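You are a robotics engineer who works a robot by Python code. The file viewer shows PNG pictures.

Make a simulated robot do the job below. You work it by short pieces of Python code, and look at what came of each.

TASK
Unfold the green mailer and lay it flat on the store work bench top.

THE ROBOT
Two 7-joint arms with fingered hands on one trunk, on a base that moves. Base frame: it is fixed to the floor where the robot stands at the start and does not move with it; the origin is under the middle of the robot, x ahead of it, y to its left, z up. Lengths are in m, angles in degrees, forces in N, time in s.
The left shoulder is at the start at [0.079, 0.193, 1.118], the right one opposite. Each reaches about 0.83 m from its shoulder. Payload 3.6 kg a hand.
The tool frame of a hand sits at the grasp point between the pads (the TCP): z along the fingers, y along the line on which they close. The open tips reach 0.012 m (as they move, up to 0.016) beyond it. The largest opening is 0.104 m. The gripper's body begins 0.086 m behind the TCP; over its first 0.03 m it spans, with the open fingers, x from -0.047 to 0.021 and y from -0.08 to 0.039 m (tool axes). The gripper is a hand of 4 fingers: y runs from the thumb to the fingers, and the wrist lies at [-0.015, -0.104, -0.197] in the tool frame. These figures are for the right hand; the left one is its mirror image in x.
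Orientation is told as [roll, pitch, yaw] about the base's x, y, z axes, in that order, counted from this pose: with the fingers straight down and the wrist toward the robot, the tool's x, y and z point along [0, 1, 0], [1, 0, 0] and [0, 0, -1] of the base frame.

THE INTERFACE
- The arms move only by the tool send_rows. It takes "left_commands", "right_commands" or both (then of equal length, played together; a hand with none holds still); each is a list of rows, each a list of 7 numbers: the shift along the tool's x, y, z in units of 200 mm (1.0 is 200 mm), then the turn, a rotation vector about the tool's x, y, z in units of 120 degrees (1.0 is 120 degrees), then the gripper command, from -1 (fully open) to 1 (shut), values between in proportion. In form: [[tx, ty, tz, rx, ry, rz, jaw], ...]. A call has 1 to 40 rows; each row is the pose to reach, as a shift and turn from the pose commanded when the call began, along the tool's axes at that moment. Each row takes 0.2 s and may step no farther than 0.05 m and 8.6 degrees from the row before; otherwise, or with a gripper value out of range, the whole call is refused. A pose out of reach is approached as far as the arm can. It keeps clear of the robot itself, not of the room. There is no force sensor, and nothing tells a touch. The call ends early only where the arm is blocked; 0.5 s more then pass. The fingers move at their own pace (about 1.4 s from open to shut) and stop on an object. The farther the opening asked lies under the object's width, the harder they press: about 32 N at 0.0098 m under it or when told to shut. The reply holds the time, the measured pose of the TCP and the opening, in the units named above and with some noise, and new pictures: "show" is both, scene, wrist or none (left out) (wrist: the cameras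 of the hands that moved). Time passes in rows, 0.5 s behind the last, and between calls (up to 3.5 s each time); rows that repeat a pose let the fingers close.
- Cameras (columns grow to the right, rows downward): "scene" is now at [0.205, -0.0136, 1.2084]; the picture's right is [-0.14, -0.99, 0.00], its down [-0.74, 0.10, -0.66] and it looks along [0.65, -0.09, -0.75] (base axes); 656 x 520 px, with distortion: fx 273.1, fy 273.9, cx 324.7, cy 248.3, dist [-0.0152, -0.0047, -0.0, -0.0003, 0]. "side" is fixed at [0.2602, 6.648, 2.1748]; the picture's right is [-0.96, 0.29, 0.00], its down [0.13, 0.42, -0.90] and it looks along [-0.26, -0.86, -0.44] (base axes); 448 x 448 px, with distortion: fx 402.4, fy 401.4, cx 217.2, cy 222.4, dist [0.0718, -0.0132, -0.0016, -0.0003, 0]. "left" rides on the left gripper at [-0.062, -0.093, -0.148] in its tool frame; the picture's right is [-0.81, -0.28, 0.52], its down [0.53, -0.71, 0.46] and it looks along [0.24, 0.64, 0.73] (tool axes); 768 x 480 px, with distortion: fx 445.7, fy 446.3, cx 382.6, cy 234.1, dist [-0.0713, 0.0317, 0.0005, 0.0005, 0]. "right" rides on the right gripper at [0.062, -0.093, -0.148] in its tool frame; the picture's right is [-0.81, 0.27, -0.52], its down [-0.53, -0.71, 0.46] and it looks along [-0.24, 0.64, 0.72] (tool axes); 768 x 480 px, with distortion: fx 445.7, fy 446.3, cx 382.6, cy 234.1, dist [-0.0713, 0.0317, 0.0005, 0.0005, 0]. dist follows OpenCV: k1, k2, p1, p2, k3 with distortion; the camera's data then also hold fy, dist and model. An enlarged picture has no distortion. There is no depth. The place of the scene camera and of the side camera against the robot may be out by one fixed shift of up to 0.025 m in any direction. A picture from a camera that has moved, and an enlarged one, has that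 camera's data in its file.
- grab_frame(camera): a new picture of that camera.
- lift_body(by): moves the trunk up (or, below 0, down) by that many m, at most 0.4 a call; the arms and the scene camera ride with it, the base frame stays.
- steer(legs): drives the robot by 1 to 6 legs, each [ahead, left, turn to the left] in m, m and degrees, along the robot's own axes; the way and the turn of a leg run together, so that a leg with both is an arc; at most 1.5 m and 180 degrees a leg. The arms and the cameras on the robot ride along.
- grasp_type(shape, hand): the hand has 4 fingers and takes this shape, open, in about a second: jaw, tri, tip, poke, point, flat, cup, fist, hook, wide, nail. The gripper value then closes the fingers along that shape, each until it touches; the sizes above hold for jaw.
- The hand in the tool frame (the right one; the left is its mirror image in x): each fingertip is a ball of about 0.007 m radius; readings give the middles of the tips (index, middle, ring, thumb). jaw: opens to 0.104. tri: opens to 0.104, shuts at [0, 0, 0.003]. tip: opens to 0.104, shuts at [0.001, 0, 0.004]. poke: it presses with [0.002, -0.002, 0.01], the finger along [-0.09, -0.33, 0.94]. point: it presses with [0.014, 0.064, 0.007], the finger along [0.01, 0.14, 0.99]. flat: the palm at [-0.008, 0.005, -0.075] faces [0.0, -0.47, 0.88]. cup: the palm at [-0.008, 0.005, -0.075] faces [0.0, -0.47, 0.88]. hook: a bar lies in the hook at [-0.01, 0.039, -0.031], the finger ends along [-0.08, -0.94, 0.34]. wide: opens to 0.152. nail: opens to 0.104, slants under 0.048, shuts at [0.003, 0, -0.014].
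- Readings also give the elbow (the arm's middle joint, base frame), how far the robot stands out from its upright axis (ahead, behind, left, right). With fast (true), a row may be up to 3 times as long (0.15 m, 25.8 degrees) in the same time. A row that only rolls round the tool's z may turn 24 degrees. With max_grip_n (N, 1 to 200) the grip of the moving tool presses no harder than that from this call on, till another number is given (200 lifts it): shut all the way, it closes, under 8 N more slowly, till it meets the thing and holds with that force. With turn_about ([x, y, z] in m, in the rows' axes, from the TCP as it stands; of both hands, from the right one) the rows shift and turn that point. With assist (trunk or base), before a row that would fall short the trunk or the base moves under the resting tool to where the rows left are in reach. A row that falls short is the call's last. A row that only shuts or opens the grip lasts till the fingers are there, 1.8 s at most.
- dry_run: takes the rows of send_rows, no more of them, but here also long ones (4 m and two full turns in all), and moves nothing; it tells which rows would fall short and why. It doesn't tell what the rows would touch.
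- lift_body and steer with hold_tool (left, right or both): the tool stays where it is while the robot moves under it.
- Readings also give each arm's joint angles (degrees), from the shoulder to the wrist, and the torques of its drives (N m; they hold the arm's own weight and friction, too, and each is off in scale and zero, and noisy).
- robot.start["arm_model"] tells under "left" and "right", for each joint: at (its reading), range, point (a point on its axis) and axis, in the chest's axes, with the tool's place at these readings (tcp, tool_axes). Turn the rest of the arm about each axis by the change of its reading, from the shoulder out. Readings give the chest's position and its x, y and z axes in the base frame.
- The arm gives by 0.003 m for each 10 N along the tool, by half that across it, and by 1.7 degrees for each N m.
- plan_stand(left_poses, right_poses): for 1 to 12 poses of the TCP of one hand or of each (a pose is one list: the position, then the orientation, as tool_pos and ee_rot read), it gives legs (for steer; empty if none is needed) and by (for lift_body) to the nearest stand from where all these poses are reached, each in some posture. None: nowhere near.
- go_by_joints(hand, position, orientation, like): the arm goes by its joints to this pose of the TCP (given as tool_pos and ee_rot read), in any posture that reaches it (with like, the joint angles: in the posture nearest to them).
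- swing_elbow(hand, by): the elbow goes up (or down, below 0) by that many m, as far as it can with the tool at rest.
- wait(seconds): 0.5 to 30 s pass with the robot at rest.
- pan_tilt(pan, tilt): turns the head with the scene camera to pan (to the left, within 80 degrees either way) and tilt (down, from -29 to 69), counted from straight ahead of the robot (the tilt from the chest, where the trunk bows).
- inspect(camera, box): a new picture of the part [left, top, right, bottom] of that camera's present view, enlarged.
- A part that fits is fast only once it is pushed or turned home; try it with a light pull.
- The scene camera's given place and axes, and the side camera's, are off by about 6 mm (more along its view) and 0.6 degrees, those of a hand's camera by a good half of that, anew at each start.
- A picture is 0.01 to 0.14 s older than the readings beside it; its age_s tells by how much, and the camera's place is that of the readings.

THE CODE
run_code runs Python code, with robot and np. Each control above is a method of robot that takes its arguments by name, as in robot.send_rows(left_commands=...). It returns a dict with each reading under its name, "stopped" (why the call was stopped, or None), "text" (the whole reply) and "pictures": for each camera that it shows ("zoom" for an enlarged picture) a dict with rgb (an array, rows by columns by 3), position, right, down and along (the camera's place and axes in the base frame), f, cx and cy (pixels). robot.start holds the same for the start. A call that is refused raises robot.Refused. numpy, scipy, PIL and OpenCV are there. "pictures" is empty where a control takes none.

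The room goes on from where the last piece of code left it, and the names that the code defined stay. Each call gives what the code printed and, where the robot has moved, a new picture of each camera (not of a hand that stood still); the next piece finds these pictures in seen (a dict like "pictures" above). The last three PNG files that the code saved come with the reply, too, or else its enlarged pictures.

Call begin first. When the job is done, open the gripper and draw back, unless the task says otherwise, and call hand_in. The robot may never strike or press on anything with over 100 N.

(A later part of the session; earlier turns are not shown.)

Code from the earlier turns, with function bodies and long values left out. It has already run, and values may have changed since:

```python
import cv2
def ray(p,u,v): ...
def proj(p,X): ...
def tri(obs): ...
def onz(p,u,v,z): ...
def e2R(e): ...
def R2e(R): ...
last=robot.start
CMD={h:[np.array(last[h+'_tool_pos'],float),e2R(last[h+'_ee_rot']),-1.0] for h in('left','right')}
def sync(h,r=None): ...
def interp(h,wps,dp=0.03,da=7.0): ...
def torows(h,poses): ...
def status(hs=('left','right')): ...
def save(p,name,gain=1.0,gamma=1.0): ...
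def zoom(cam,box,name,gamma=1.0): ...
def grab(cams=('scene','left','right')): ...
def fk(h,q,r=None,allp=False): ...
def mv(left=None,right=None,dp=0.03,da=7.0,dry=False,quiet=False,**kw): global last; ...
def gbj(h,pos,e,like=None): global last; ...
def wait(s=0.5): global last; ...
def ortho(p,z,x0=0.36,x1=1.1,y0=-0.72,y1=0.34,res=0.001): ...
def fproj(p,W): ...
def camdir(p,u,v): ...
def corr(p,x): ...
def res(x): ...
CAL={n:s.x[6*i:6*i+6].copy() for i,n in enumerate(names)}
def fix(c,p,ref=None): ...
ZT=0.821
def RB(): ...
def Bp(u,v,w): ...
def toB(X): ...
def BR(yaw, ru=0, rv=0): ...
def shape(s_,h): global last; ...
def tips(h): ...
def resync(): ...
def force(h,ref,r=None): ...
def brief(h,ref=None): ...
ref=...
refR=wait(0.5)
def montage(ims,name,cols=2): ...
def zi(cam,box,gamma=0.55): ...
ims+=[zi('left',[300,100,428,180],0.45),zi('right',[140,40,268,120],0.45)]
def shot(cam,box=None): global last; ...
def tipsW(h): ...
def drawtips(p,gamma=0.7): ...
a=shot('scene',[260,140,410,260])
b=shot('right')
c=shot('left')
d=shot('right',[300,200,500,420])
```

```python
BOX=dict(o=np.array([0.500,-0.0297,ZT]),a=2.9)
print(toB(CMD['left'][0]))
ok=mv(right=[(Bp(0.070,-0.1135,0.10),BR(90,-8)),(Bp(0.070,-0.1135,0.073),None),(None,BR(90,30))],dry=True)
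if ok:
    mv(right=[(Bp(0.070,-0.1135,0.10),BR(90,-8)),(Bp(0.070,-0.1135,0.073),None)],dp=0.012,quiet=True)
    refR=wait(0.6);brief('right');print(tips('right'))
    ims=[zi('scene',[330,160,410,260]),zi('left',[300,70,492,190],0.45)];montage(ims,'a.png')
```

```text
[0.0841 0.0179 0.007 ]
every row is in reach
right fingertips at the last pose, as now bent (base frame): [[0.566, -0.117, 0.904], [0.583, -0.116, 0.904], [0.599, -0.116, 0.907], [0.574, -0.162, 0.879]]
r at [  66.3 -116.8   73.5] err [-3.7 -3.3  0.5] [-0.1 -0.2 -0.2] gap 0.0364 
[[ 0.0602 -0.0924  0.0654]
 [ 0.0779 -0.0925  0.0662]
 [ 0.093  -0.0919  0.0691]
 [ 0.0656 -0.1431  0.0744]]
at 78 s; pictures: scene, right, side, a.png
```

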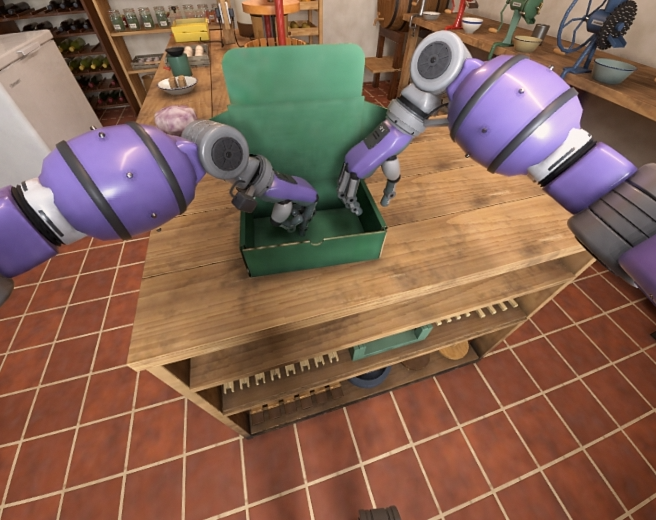

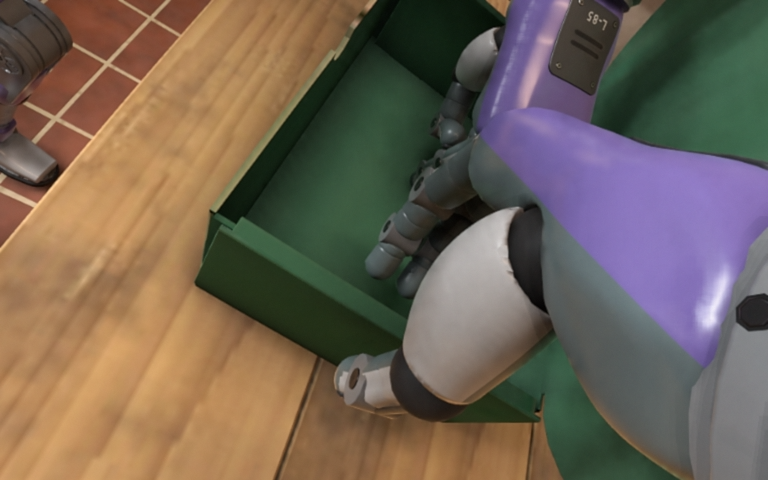

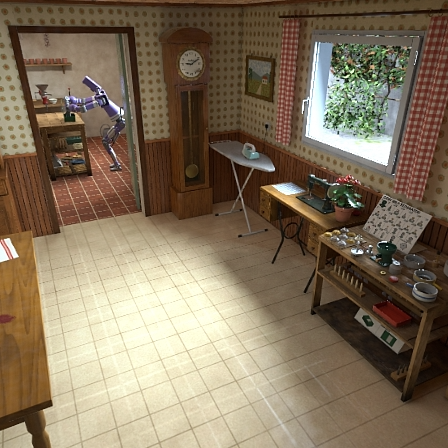

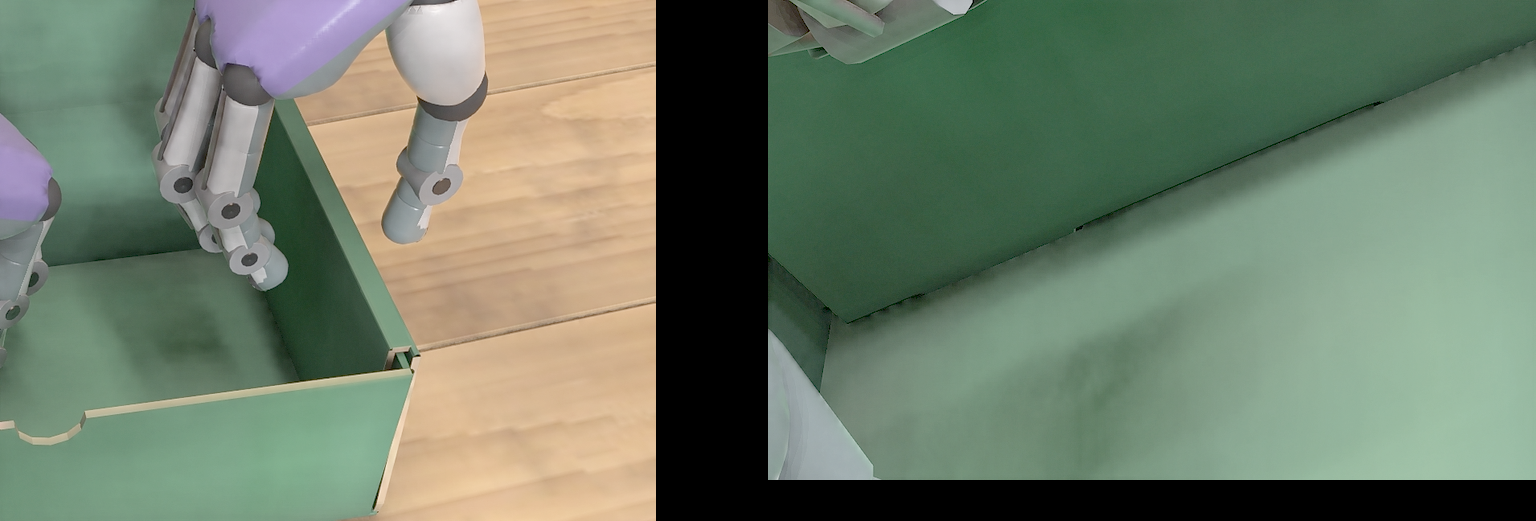

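```python
mv(right=[(Bp(0.070,-0.111,0.073),None)],quiet=True);brief('right',refR)
mv(right=[(None,None,1.0)]*3,quiet=True,max_grip_n=20);brief('right',refR);print(np.round(tips('right')*1000,1).tolist())
ims=[zi('scene',[345,185,405,245]),zi('left',[300,70,492,190],0.45)]
for ps in(-2,4,10):
    mv(right=[(Bp(0.070,-0.111,0.073+0.006*np.radians(ps+8)),BR(90,ps))],quiet=True,da=3);brief('right',refR);brief('left',ref);print(np.round(tips('right')*1000,1).tolist())
ims+=[zi('scene',[345,185,405,245]),zi('left',[300,70,492,190],0.45)];montage(ims,'a.png')
```

```text
r at [  66.5 -111.9   73.7] err [-3.5 -0.9  0.7] [-0.2 -0.3 -0.2] gap 0.0364 F [-0.   0.1 -0.2]
r at [  66.8 -112.1   73.4] err [-3.2 -1.1  0.4] [-0.1 -0.3 -0.1] gap 0.0029 F [-1.1 -0.1  0.3]
[[60.8, -107.8, 69.4], [76.1, -109.2, 69.7], [93.4, -108.5, 72.6], [66.5, -127.0, 72.6]]
r at [  66.4 -112.3   74.3] err [-3.6 -1.3  0.7] [-0.1 -0.2 -0.1] gap 0.0022 F [-0.1  0.7  2.4]
l at [83.4 15.4 13.6] err [-0.7 -2.5  6.6] [-0.7 -0.2  0.1] gap 0.0001 F [  4.   -1.5 -12.8]
[[60.4, -107.6, 70.8], [78.7, -108.1, 69.4], [93.0, -108.7, 73.9], [66.1, -127.0, 71.9]]
r at [  67.  -114.5   74.6] err [-3.  -3.5  0.3] [-0.2 -0.2 -0.1] gap 0.0032 F [-1.3  2.1  1.8]
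l at [83.4 15.4 13.6] err [-0.7 -2.5  6.6] [-0.7 -0.2  0.1] gap 0.0001 F [  4.1  -1.3 -13. ]
[[61.0, -109.5, 71.6], [73.8, -110.1, 69.4], [93.5, -109.3, 74.7], [66.7, -128.9, 70.7]]
r at [  67.2 -113.6   75.8] err [-2.8 -2.6  0.9] [-0.3 -0.1  0.1] gap 0.0024 F [0.3 2.8 2.1]
l at [83.5 15.5 13.6] err [-0.6 -2.4  6.6] [-0.7 -0.2  0.1] gap 0.0001 F [  3.6  -1.4 -12.9]
[[63.2, -109.9, 74.1], [75.3, -109.2, 72.0], [93.9, -107.8, 75.3], [67.0, -127.6, 70.5]]
at 83 s; pictures: scene, right, side, a.png
```

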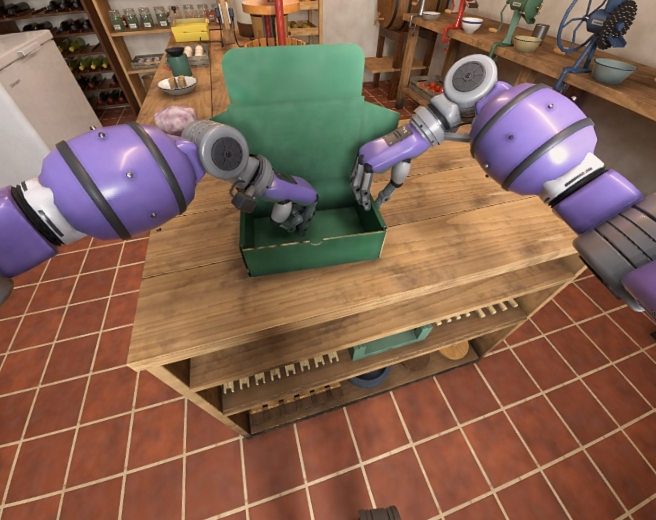

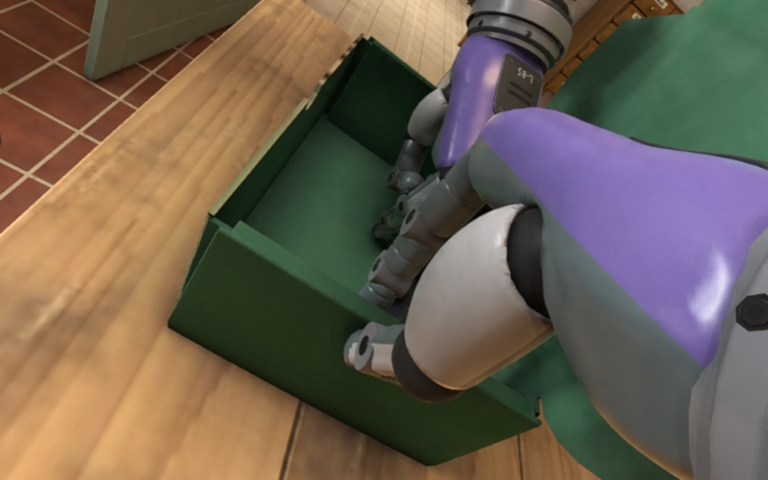

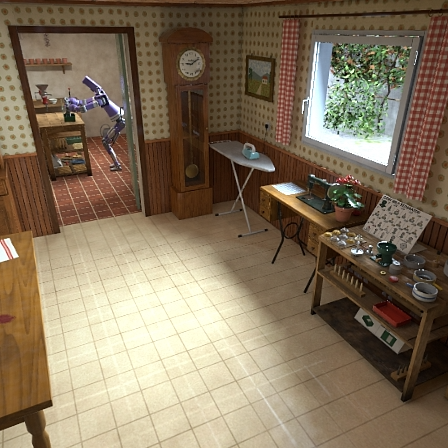

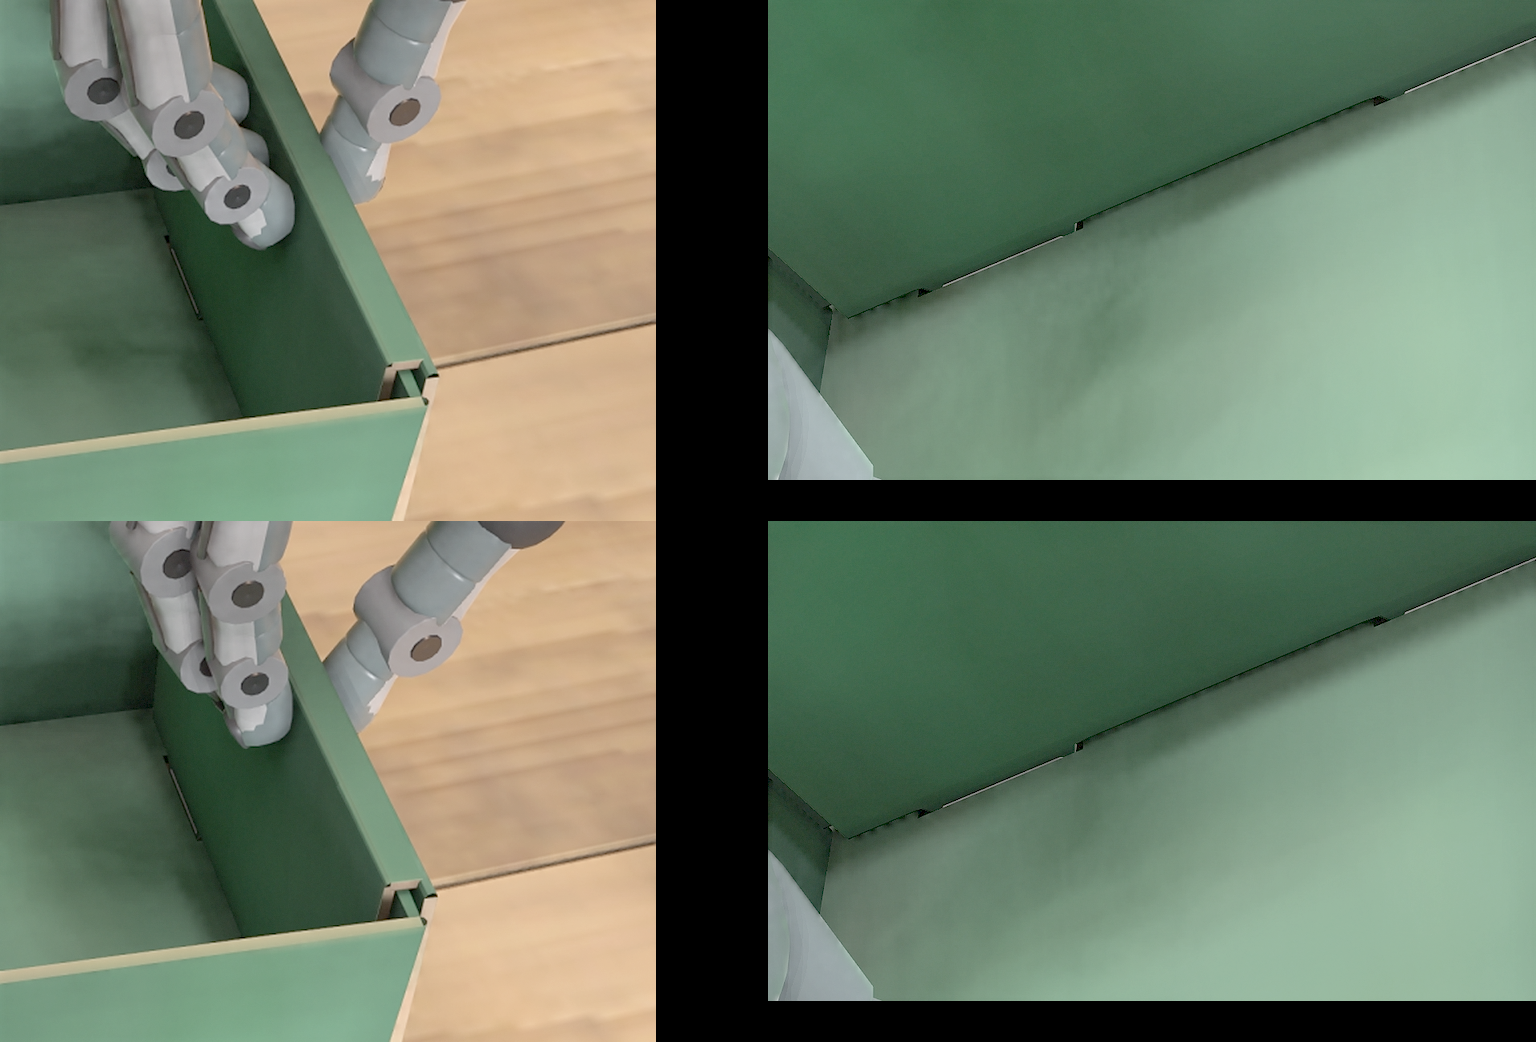

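```python
ims=[]
for ps in(16,22,28,34):
    mv(right=[(Bp(0.070,-0.111,0.073+0.006*np.radians(ps+8)),BR(90,ps))],quiet=True,da=3,max_grip_n=30);brief('right',refR);brief('left',ref);print(np.round(tips('right')*1000,1).tolist())
    if ps in(22,34): ims+=[zi('scene',[345,185,405,245]),zi('left',[300,70,492,190],0.45)]
montage(ims,'a.png')
```

```text
r at [  66.8 -114.7   76. ] err [-3.2 -3.7  0.5] [-0.6  0.1  0. ] gap 0.0006 F [-0.2  4.6  2.4]
l at [83.5 15.5 13.6] err [-0.6 -2.4  6.6] [-0.7 -0.2  0.1] gap 0.0001 F [  3.8  -1.7 -13. ]
[[61.0, -108.9, 73.9], [78.3, -109.7, 72.3], [93.4, -108.8, 77.2], [67.1, -127.5, 69.4]]
r at [  67.6 -115.5   75.3] err [-2.4 -4.5 -0.8] [-1.  -0.1  0.1] gap 0.0006 F [0.5 7.3 0.7]
l at [83.7 15.6 13.6] err [-0.4 -2.3  6.6] [-0.7 -0.2  0.1] gap 0.0001 F [  3.3  -1.8 -12.6]
[[61.8, -109.4, 73.8], [79.3, -109.2, 73.1], [94.2, -109.7, 77.1], [68.0, -127.2, 68.3]]
r at [  67.4 -115.6   75.5] err [-2.6 -4.6 -1.3] [-1.  -0.1  0.3] gap 0.0008 F [1.2 5.4 3.3]
l at [84.  16.3 13.7] err [-0.  -1.6  6.7] [-0.6 -0.2  0.2] gap 0.0001 F [  2.5  -3.3 -13.3]
[[61.0, -108.1, 75.1], [78.9, -108.4, 73.5], [94.8, -108.9, 77.0], [67.8, -126.5, 67.3]]
r at [  68.2 -115.6   76.3] err [-1.8 -4.6 -1.1] [-1.4  0.1  0.3] gap 0.0007 F [0.2 7.5 3.9]
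l at [84.3 16.4 13.7] err [ 0.3 -1.5  6.7] [-0.6 -0.2  0.2] gap 0.0001 F [  1.4  -3.  -12.6]
[[60.7, -107.9, 76.7], [79.7, -108.3, 75.0], [95.7, -107.7, 78.2], [68.6, -125.7, 67.1]]
at 86 s; pictures: scene, right, side, a.png
```

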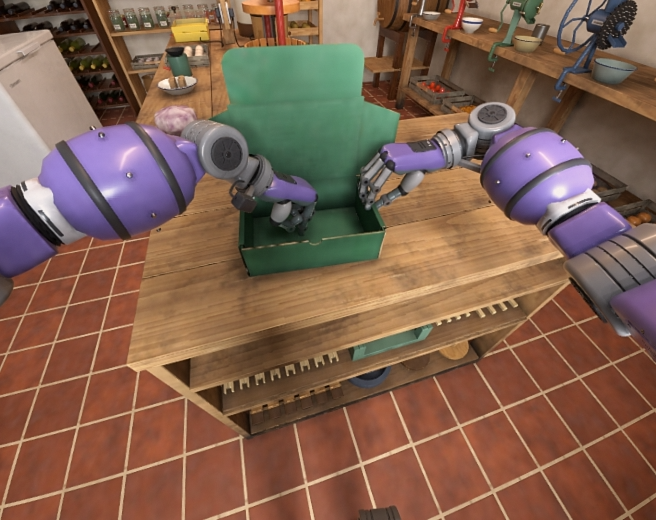

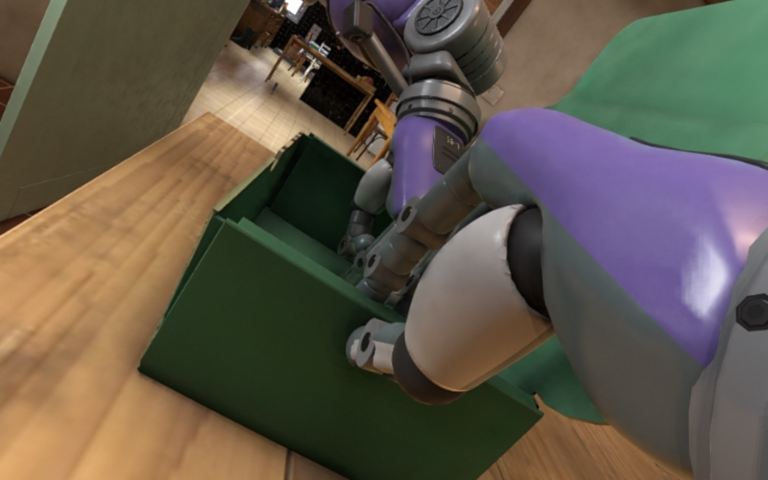

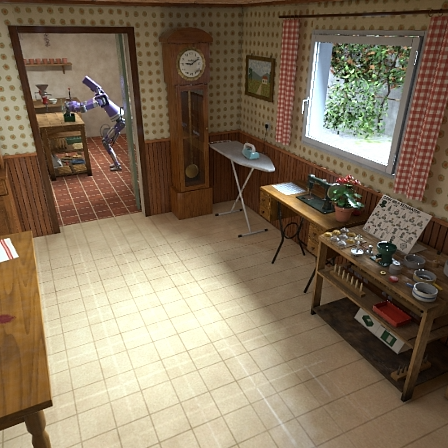

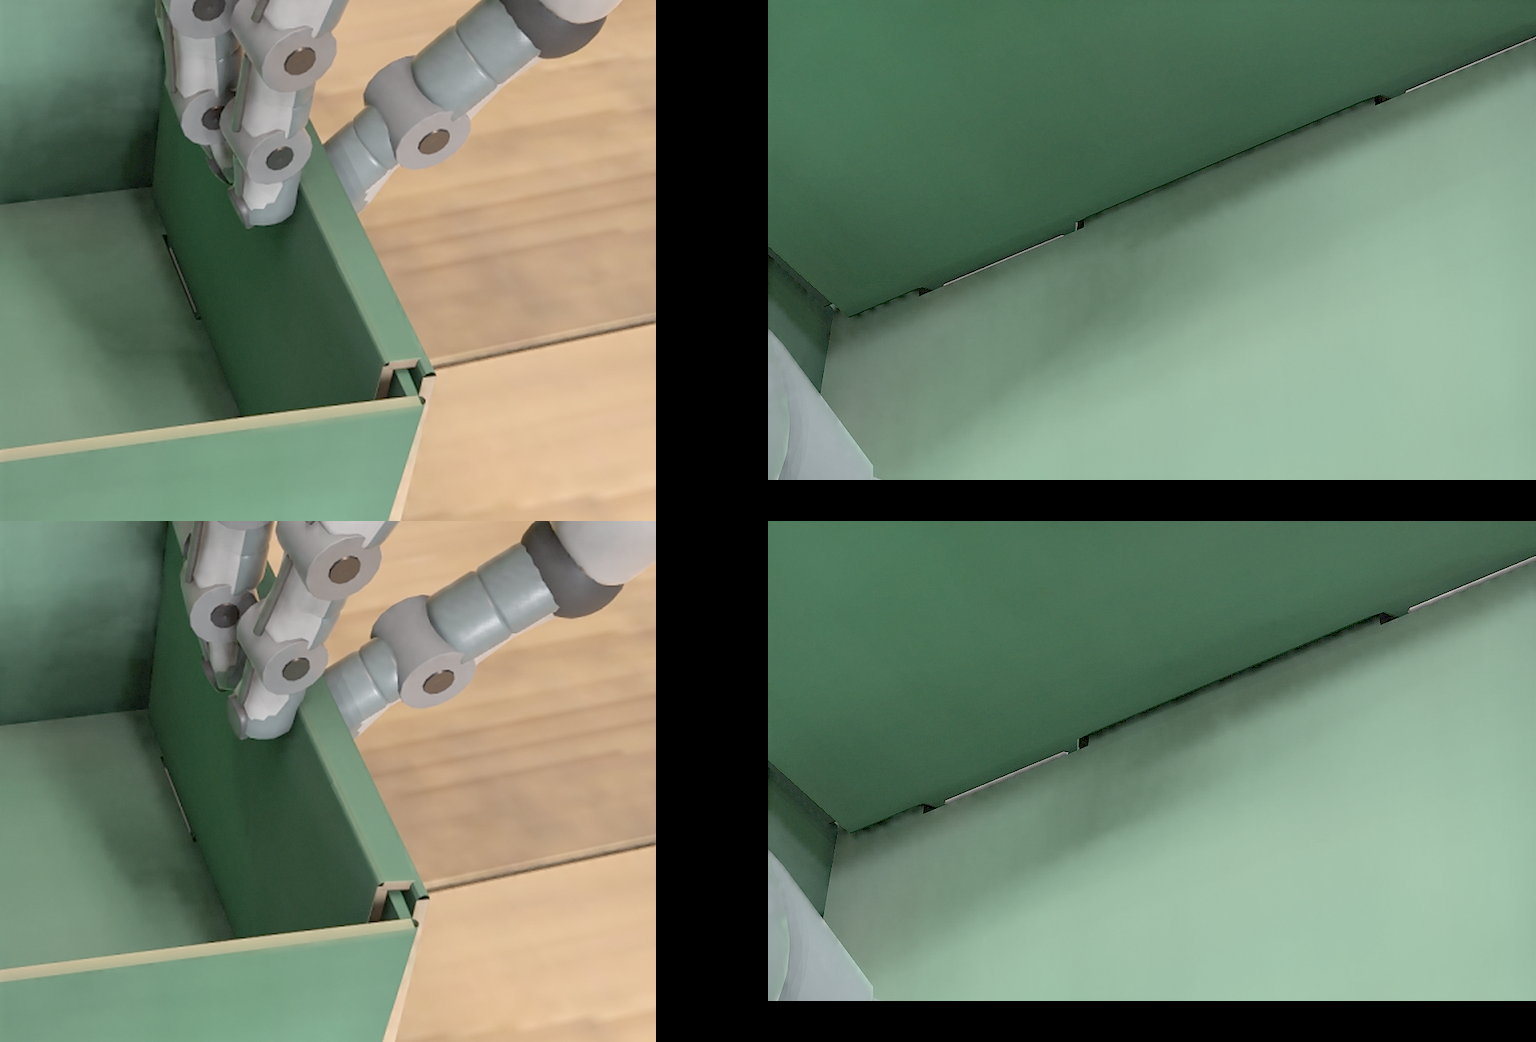

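```python
pl=toB(CMD['left'][0])
mv(left=[(Bp(pl[0],pl[1]-0.002,0.001),None)],right=[(Bp(0.069,-0.1165,0.0774),None)],quiet=True);brief('right',refR);brief('left',ref)
ims=[]
for w in(0.080,0.0825,0.085):
    mv(right=[(Bp(0.069,-0.1165,w),None)],quiet=True);brief('right',refR);brief('left',ref);print(np.round(tips('right')*1000,1).tolist())
    if w in(0.080,0.085): ims+=[zi('scene',[345,185,405,245]),zi('left',[300,70,492,190],0.45)]
montage(ims,'a.png')
```

```text
r at [  65.2 -116.3   76.2] err [-3.8  0.2 -1.2] [-1.1 -0.   0.2] gap 0.0019 F [-2.3 -0.5  5.1]
l at [85.3 13.9 13.3] err [ 1.2 -2.  12.3] [-0.8 -0.3  0.2] gap 0.0001 F [  3.1  -2.6 -21.2]
r at [  65.  -116.3   76.5] err [-4.   0.2 -3.5] [-1.1  0.1  0.2] gap 0.0019 F [-2.  -2.   9.5]
l at [85.4 13.5 13.2] err [ 1.3 -2.4 12.2] [-0.8 -0.3  0.1] gap 0.0001 F [  3.   -2.4 -21.2]
[[57.9, -108.6, 76.2], [75.9, -110.0, 75.2], [91.8, -110.3, 78.9], [65.3, -126.4, 67.2]]
r at [  66.8 -116.7   80.7] err [-2.2 -0.2 -1.8] [-0.9  0.2  0.2] gap 0.0015 F [-0.2 -3.1 13.1]
l at [85.8 13.5 13. ] err [ 1.7 -2.4 12. ] [-0.9 -0.4  0.1] gap 0.0001 F [  3.   -1.6 -21.8]
[[60.5, -110.5, 80.6], [77.3, -111.5, 79.1], [93.0, -111.9, 83.6], [65.5, -128.8, 69.5]]
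r at [  67.5 -117.7   82.4] err [-1.5 -1.2 -2.6] [-0.6  0.2  0.2] gap 0.0003 F [-0.6 -3.7 13.9]
l at [86.  13.3 13.5] err [ 1.9 -2.6 12.5] [-0.8 -0.4  0.1] gap 0.0001 F [  2.1  -0.8 -22.4]
[[62.7, -112.5, 82.7], [79.4, -112.9, 80.2], [94.4, -114.1, 85.1], [67.7, -130.5, 70.6]]
at 89 s; pictures: scene, right, left, side, a.png
```

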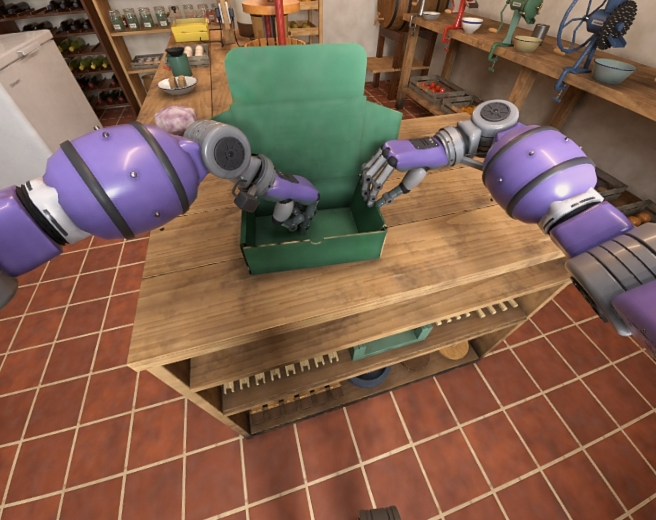

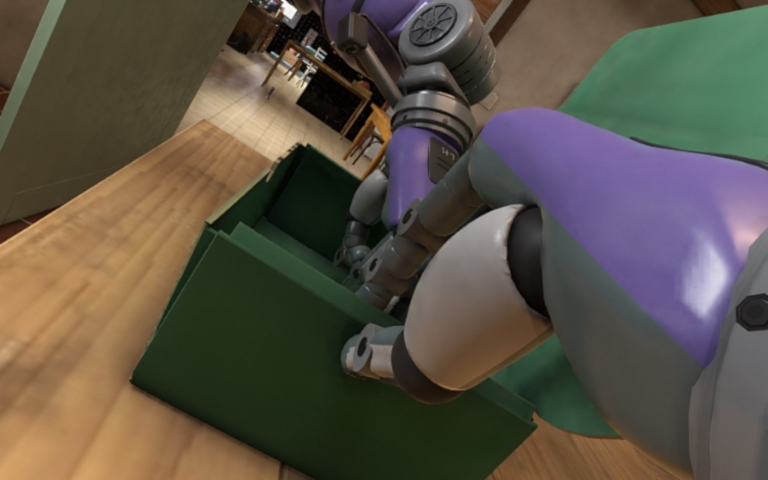

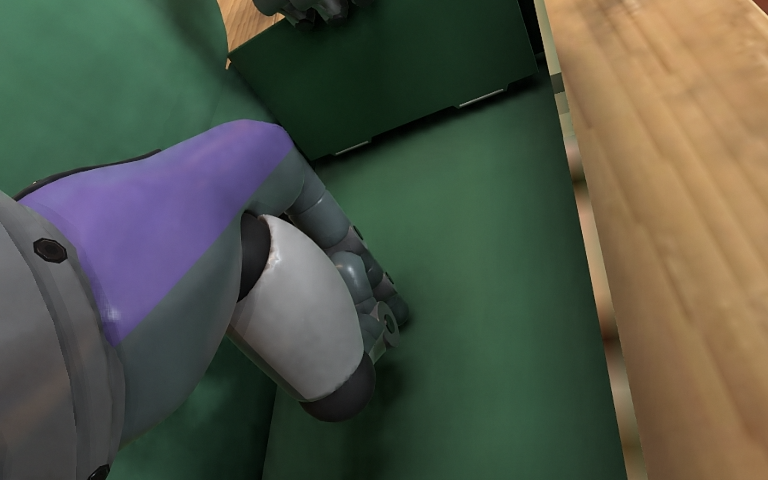

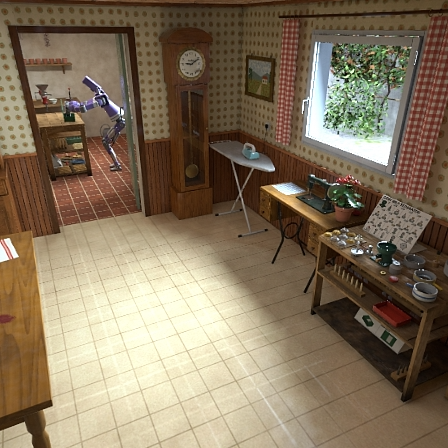

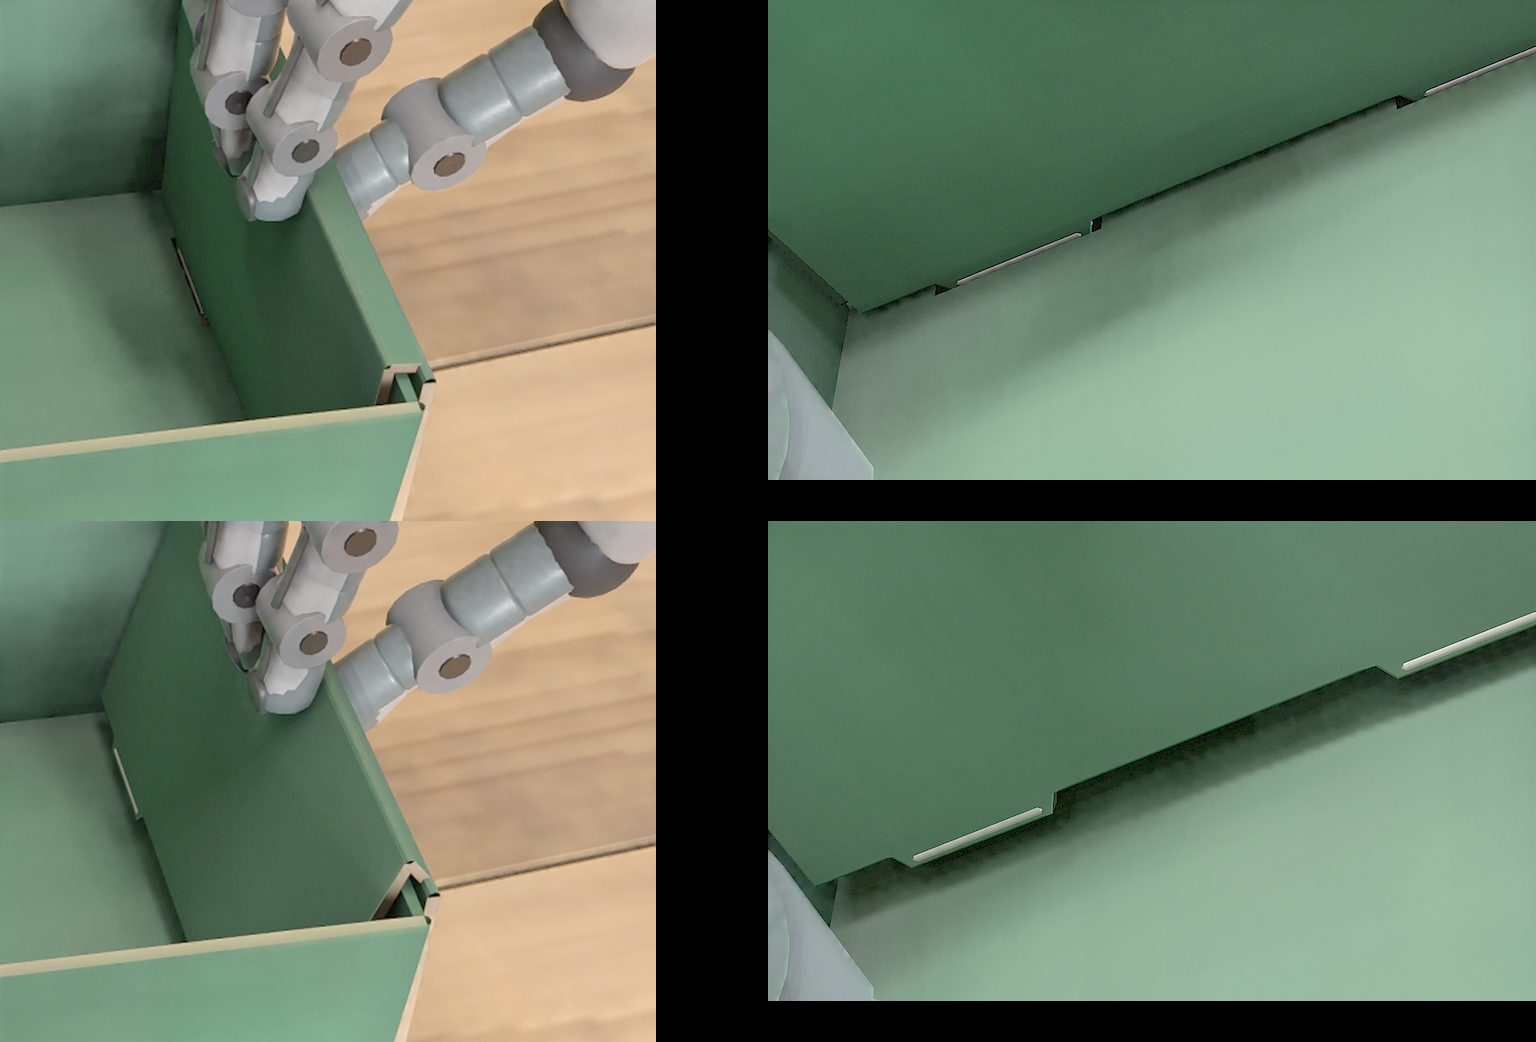

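```python
def arcR(al,r=0.0815,u=0.069): return Bp(u,-0.1175-r*np.sin(np.radians(al)),0.0015+r*np.cos(np.radians(al)))
mv(right=[(arcR(1),None)]*2,quiet=True,max_grip_n=12);brief('right',refR)
ims=[]
for al,ps in((4,36),(8,39),(12,42)):
    mv(right=[(arcR(al),BR(90,ps))],quiet=True,dp=0.004,da=3);brief('right',refR);brief('left',ref);print(np.round(tips('right')*1000,1).tolist())
    if al in(4,12): ims+=[zi('scene',[320,150,430,260]),zi('left',[200,0,584,240],0.55)]
montage(ims,'a.png')
```

```text
r at [  65.7 -118.5   83.2] err [-3.3  0.4  0.2] [-0.2  0.1  0.2] gap 0.0009 F [-0.1 -5.  10.1]
r at [  67.6 -123.6   84.9] err [-1.4 -0.4  2.1] [ 0.  -0.3  0.1] gap 0.0033 F [-2.2 -4.9  4.7]
l at [85.3 13.4 13.4] err [ 1.2 -2.5 12.4] [-0.9 -0.4  0.1] gap 0.0001 F [  2.2   0.4 -21.6]
[[60.6, -116.0, 85.0], [73.9, -116.5, 84.0], [94.5, -119.8, 88.9], [67.0, -134.4, 72.8]]
r at [  66.4 -127.    87.2] err [-2.6  1.8  5. ] [ 0.3 -0.6  0.2] gap 0.0041 F [-2.3 -4.7  1.8]
l at [85.3 13.4 13.4] err [ 1.2 -2.5 12.4] [-0.9 -0.4  0.1] gap 0.0001 F [  1.9   0.9 -21. ]
[[59.3, -119.5, 87.7], [72.6, -119.9, 86.8], [93.2, -124.9, 90.7], [65.8, -137.2, 74.5]]
r at [  67.2 -134.6   87.8] err [-1.8 -0.1  6.6] [ 0.7 -0.5 -0.1] gap 0.0041 F [-1.6 -4.5 -3. ]
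l at [85.3 13.5 12.7] err [ 1.2 -2.4 11.7] [-1.  -0.4  0. ] gap 0.0001 F [  1.    1.  -20.6]
[[60.2, -127.1, 88.8], [72.7, -126.4, 89.5], [94.4, -132.5, 92.0], [66.8, -142.6, 77.6]]
at 92 s; pictures: scene, right, side, a.png
```

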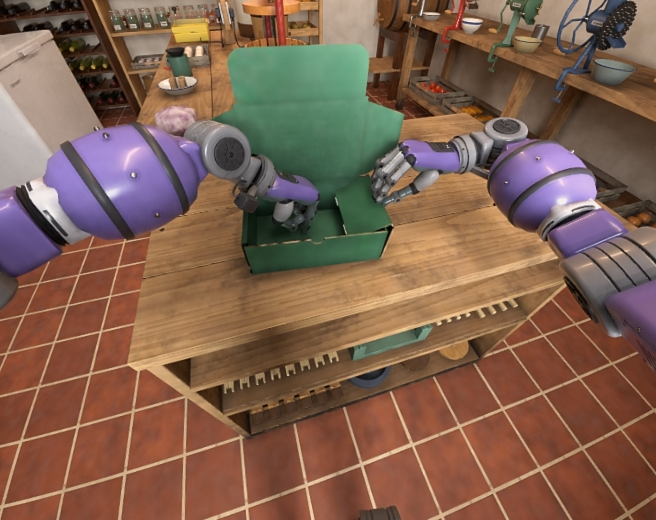

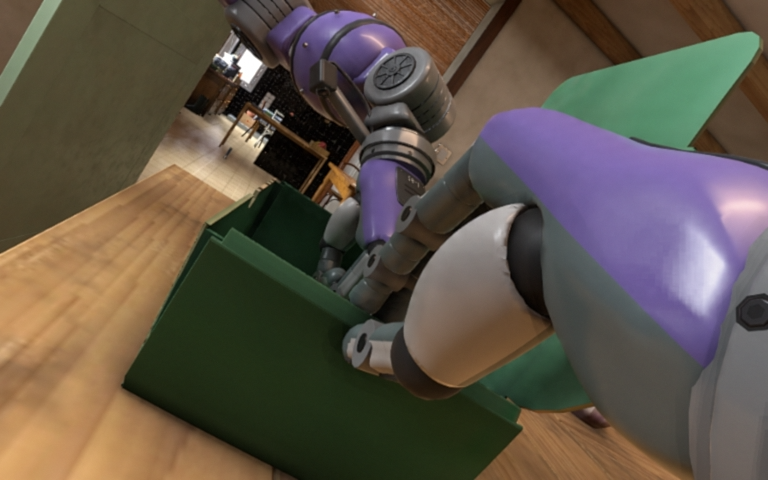

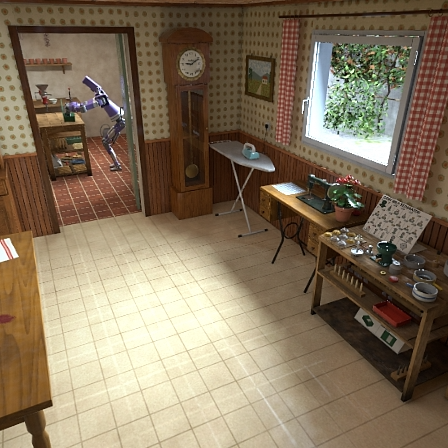

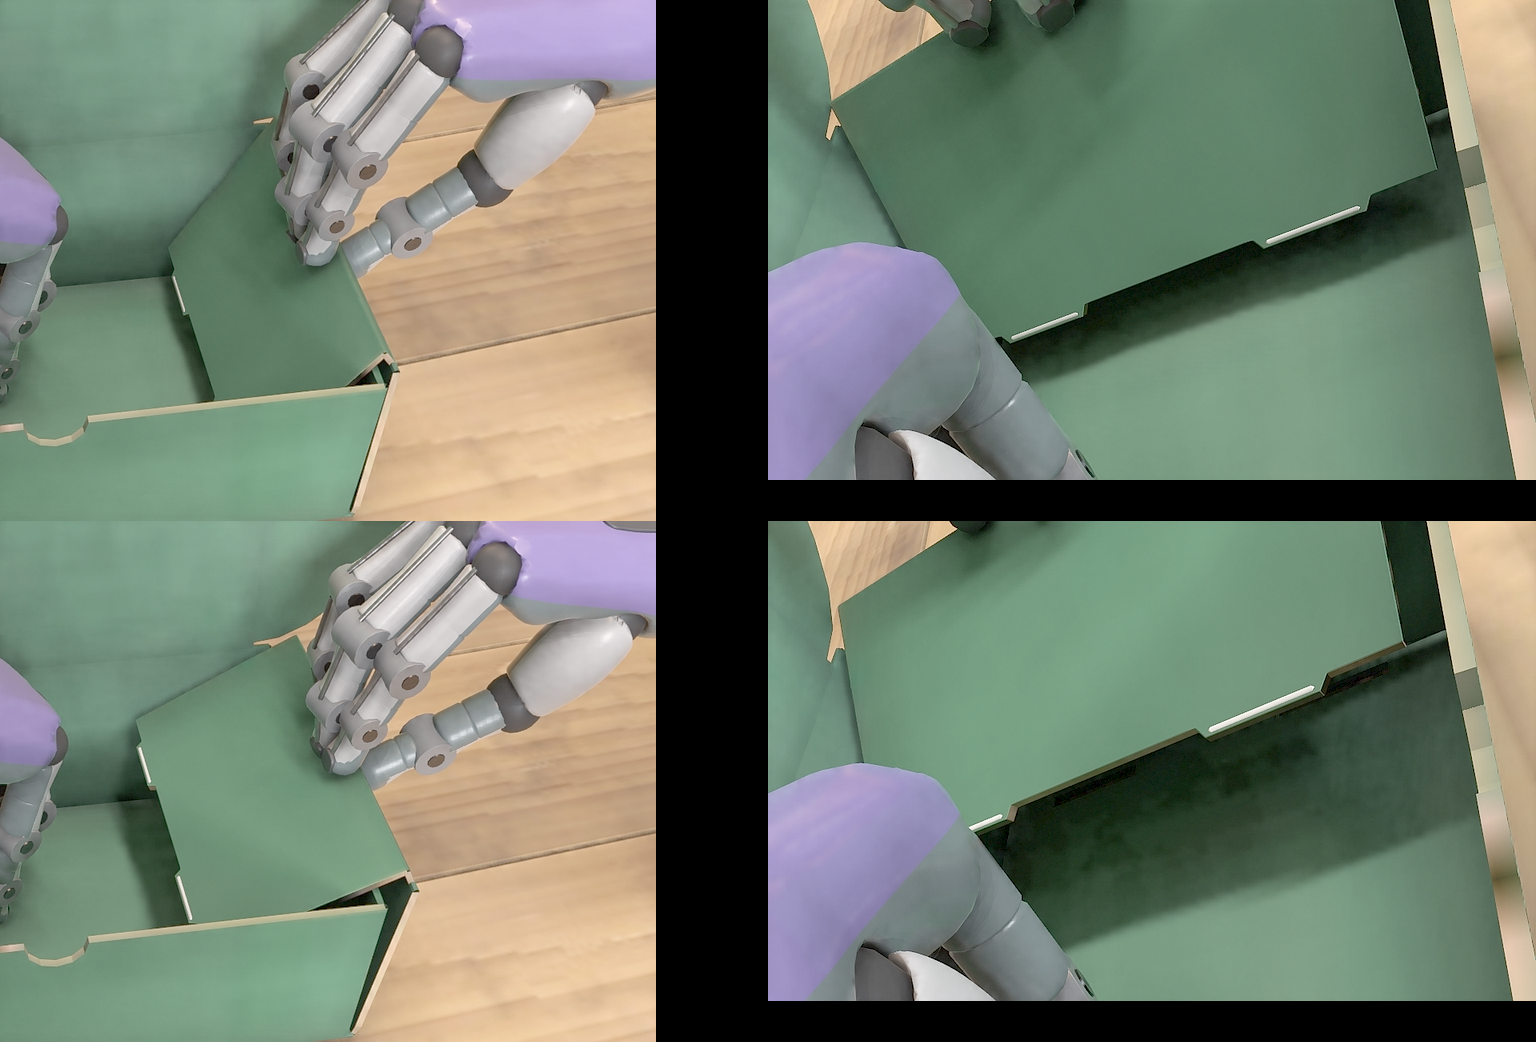

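```python
ims=[]
for al,ps in((16,46),(20,50),(24,53)):
    mv(right=[(arcR(al,0.084),BR(90,ps))],quiet=True,dp=0.004,da=3);brief('right',refR);print(np.round(tips('right')*1000,1).tolist())
ims+=[zi('scene',[320,150,430,260]),zi('left',[200,0,584,240],0.55)]
mv(right=[(None,None,0.3)]*3,quiet=True);brief('right',refR)
ims+=[zi('scene',[320,150,430,260]),zi('left',[200,0,584,240],0.55)]
montage(ims,'a.png');status(['right'])
```

```text
r at [  67.  -141.9   88.8] err [-2.  -1.2  6.6] [ 0.4 -0.7 -0.1] gap 0.002 F [ 0.3  0.3 -4.4]
[[61.0, -136.9, 89.3], [78.0, -135.0, 88.7], [94.0, -138.3, 93.0], [66.5, -145.3, 81.7]]
r at [  67.6 -147.8   89. ] err [-1.4 -1.6  8.6] [ 0.6 -0.6 -0.1] gap 0.0025 F [-0.   1.1 -4.3]
[[61.6, -142.9, 89.9], [79.0, -139.9, 90.7], [94.4, -146.0, 91.9], [66.4, -151.9, 80.4]]
r at [  66.2 -152.4   85.9] err [-2.8 -0.8  7.7] [ 0.7 -0.8 -0.4] gap 0.0025 F [-0.4  0.7 -5.9]
[[60.2, -147.5, 87.1], [77.4, -143.8, 88.3], [92.9, -151.6, 88.2], [65.0, -156.0, 77.1]]
r at [  66.1 -152.7   78.1] err [-2.9 -1.1 -0.1] [-0.1  0.1 -0.2] gap 0.037 F [-1.5  1.6  1.3]
right pos [0.5737, -0.1789, 0.8991] rot [0.1, -52.9, 92.6] gap 0.037 err mm [-2.9 -1.2 -0.1] deg [-0.1  0.1 -0.2] 
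   q [86.4, 29.0, -27.4, 34.7, 127.7, -102.4, -94.3] tq [18.44, 5.62, 3.7, 2.54, 0.98, -0.16, 0.09] elbow [0.3228, -0.3321, 0.9804]
at 96 s; pictures: scene, right, side, a.png
```

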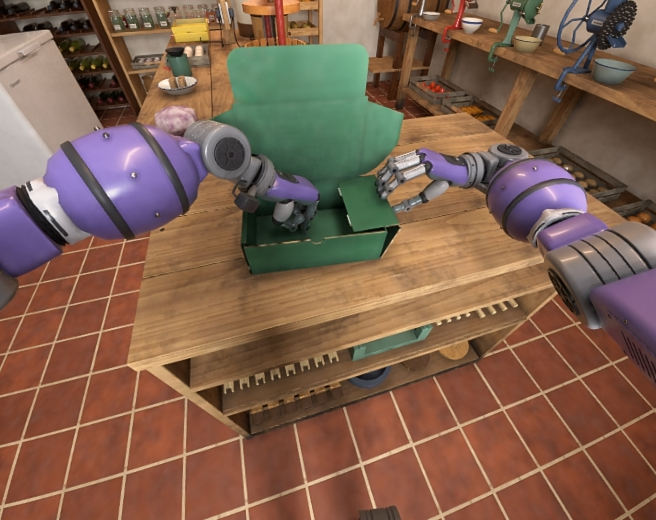

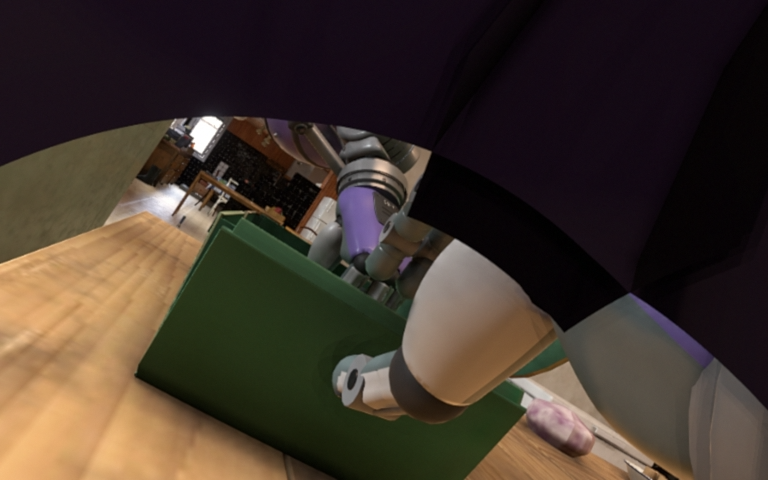

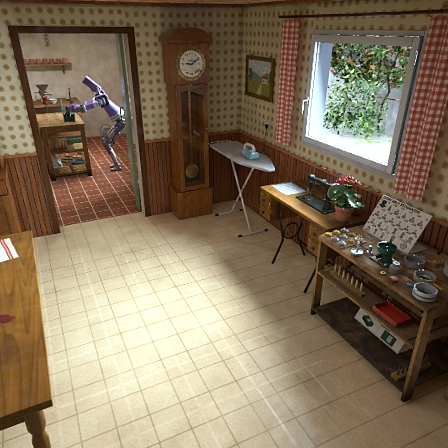

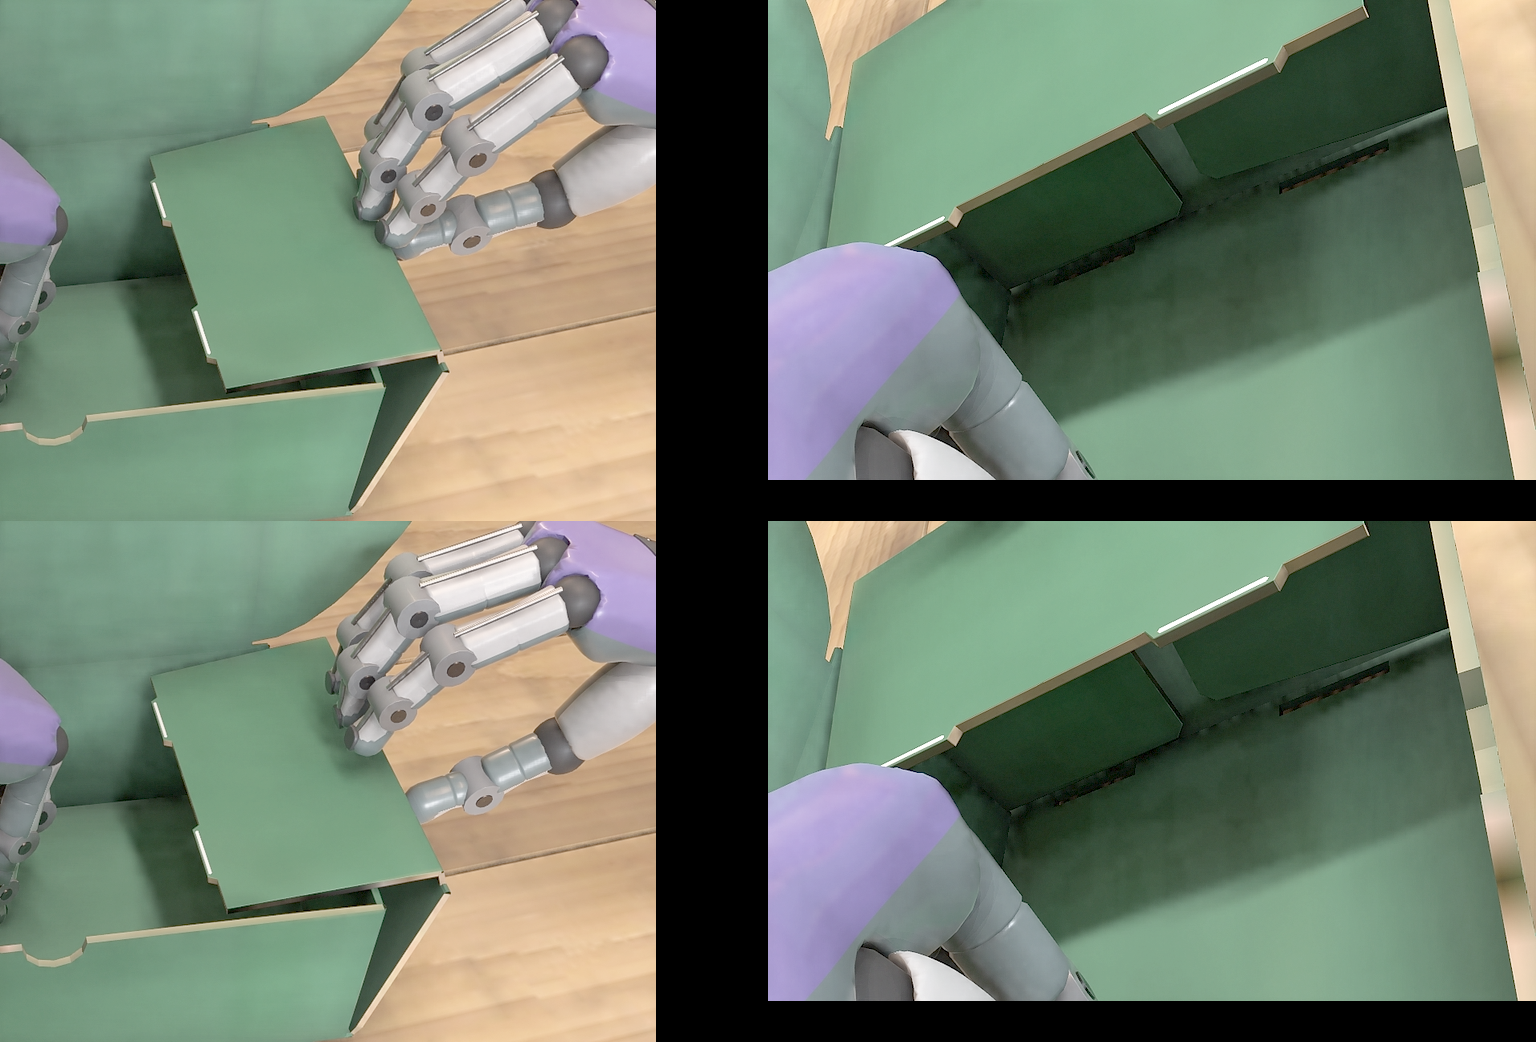

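```python
mv(right=[(Bp(0.069,-0.175,0.10),None),(Bp(0.06,-0.19,0.15),BR(70,15)),(Bp(0.06,-0.19,0.15),BR(55,0))],quiet=True,max_grip_n=200)
mv(left=[(Bp(pl[0],pl[1]-0.002,0.006),None)],quiet=True)
shape('poke','right');wait(0.5);brief('right');brief('left',ref)
a=shot('scene',[320,150,430,260]);b=shot('right');c=shot('left')
montage([drawtips(x) for x in(a,b,c)],'a.png')
```

```text
right poke [[0.0018, 0.0043, 0.0043], [-0.0096, -0.0041, -0.0414], [-0.0253, -0.0076, -0.049], [0.0112, 0.0012, -0.0381]]
r at [  57.8 -191.8  151.5] err [-2.2 -1.8  1.5] [-0.   0.1 -0.2] gap 0.0 
l at [86.3 13.1 13.6] err [ 2.2 -2.8  7.6] [-0.5 -0.4  0.1] gap 0.0001 F [ -0.    0.3 -13.5]
at 102 s; pictures: scene, right, side, a.png
```

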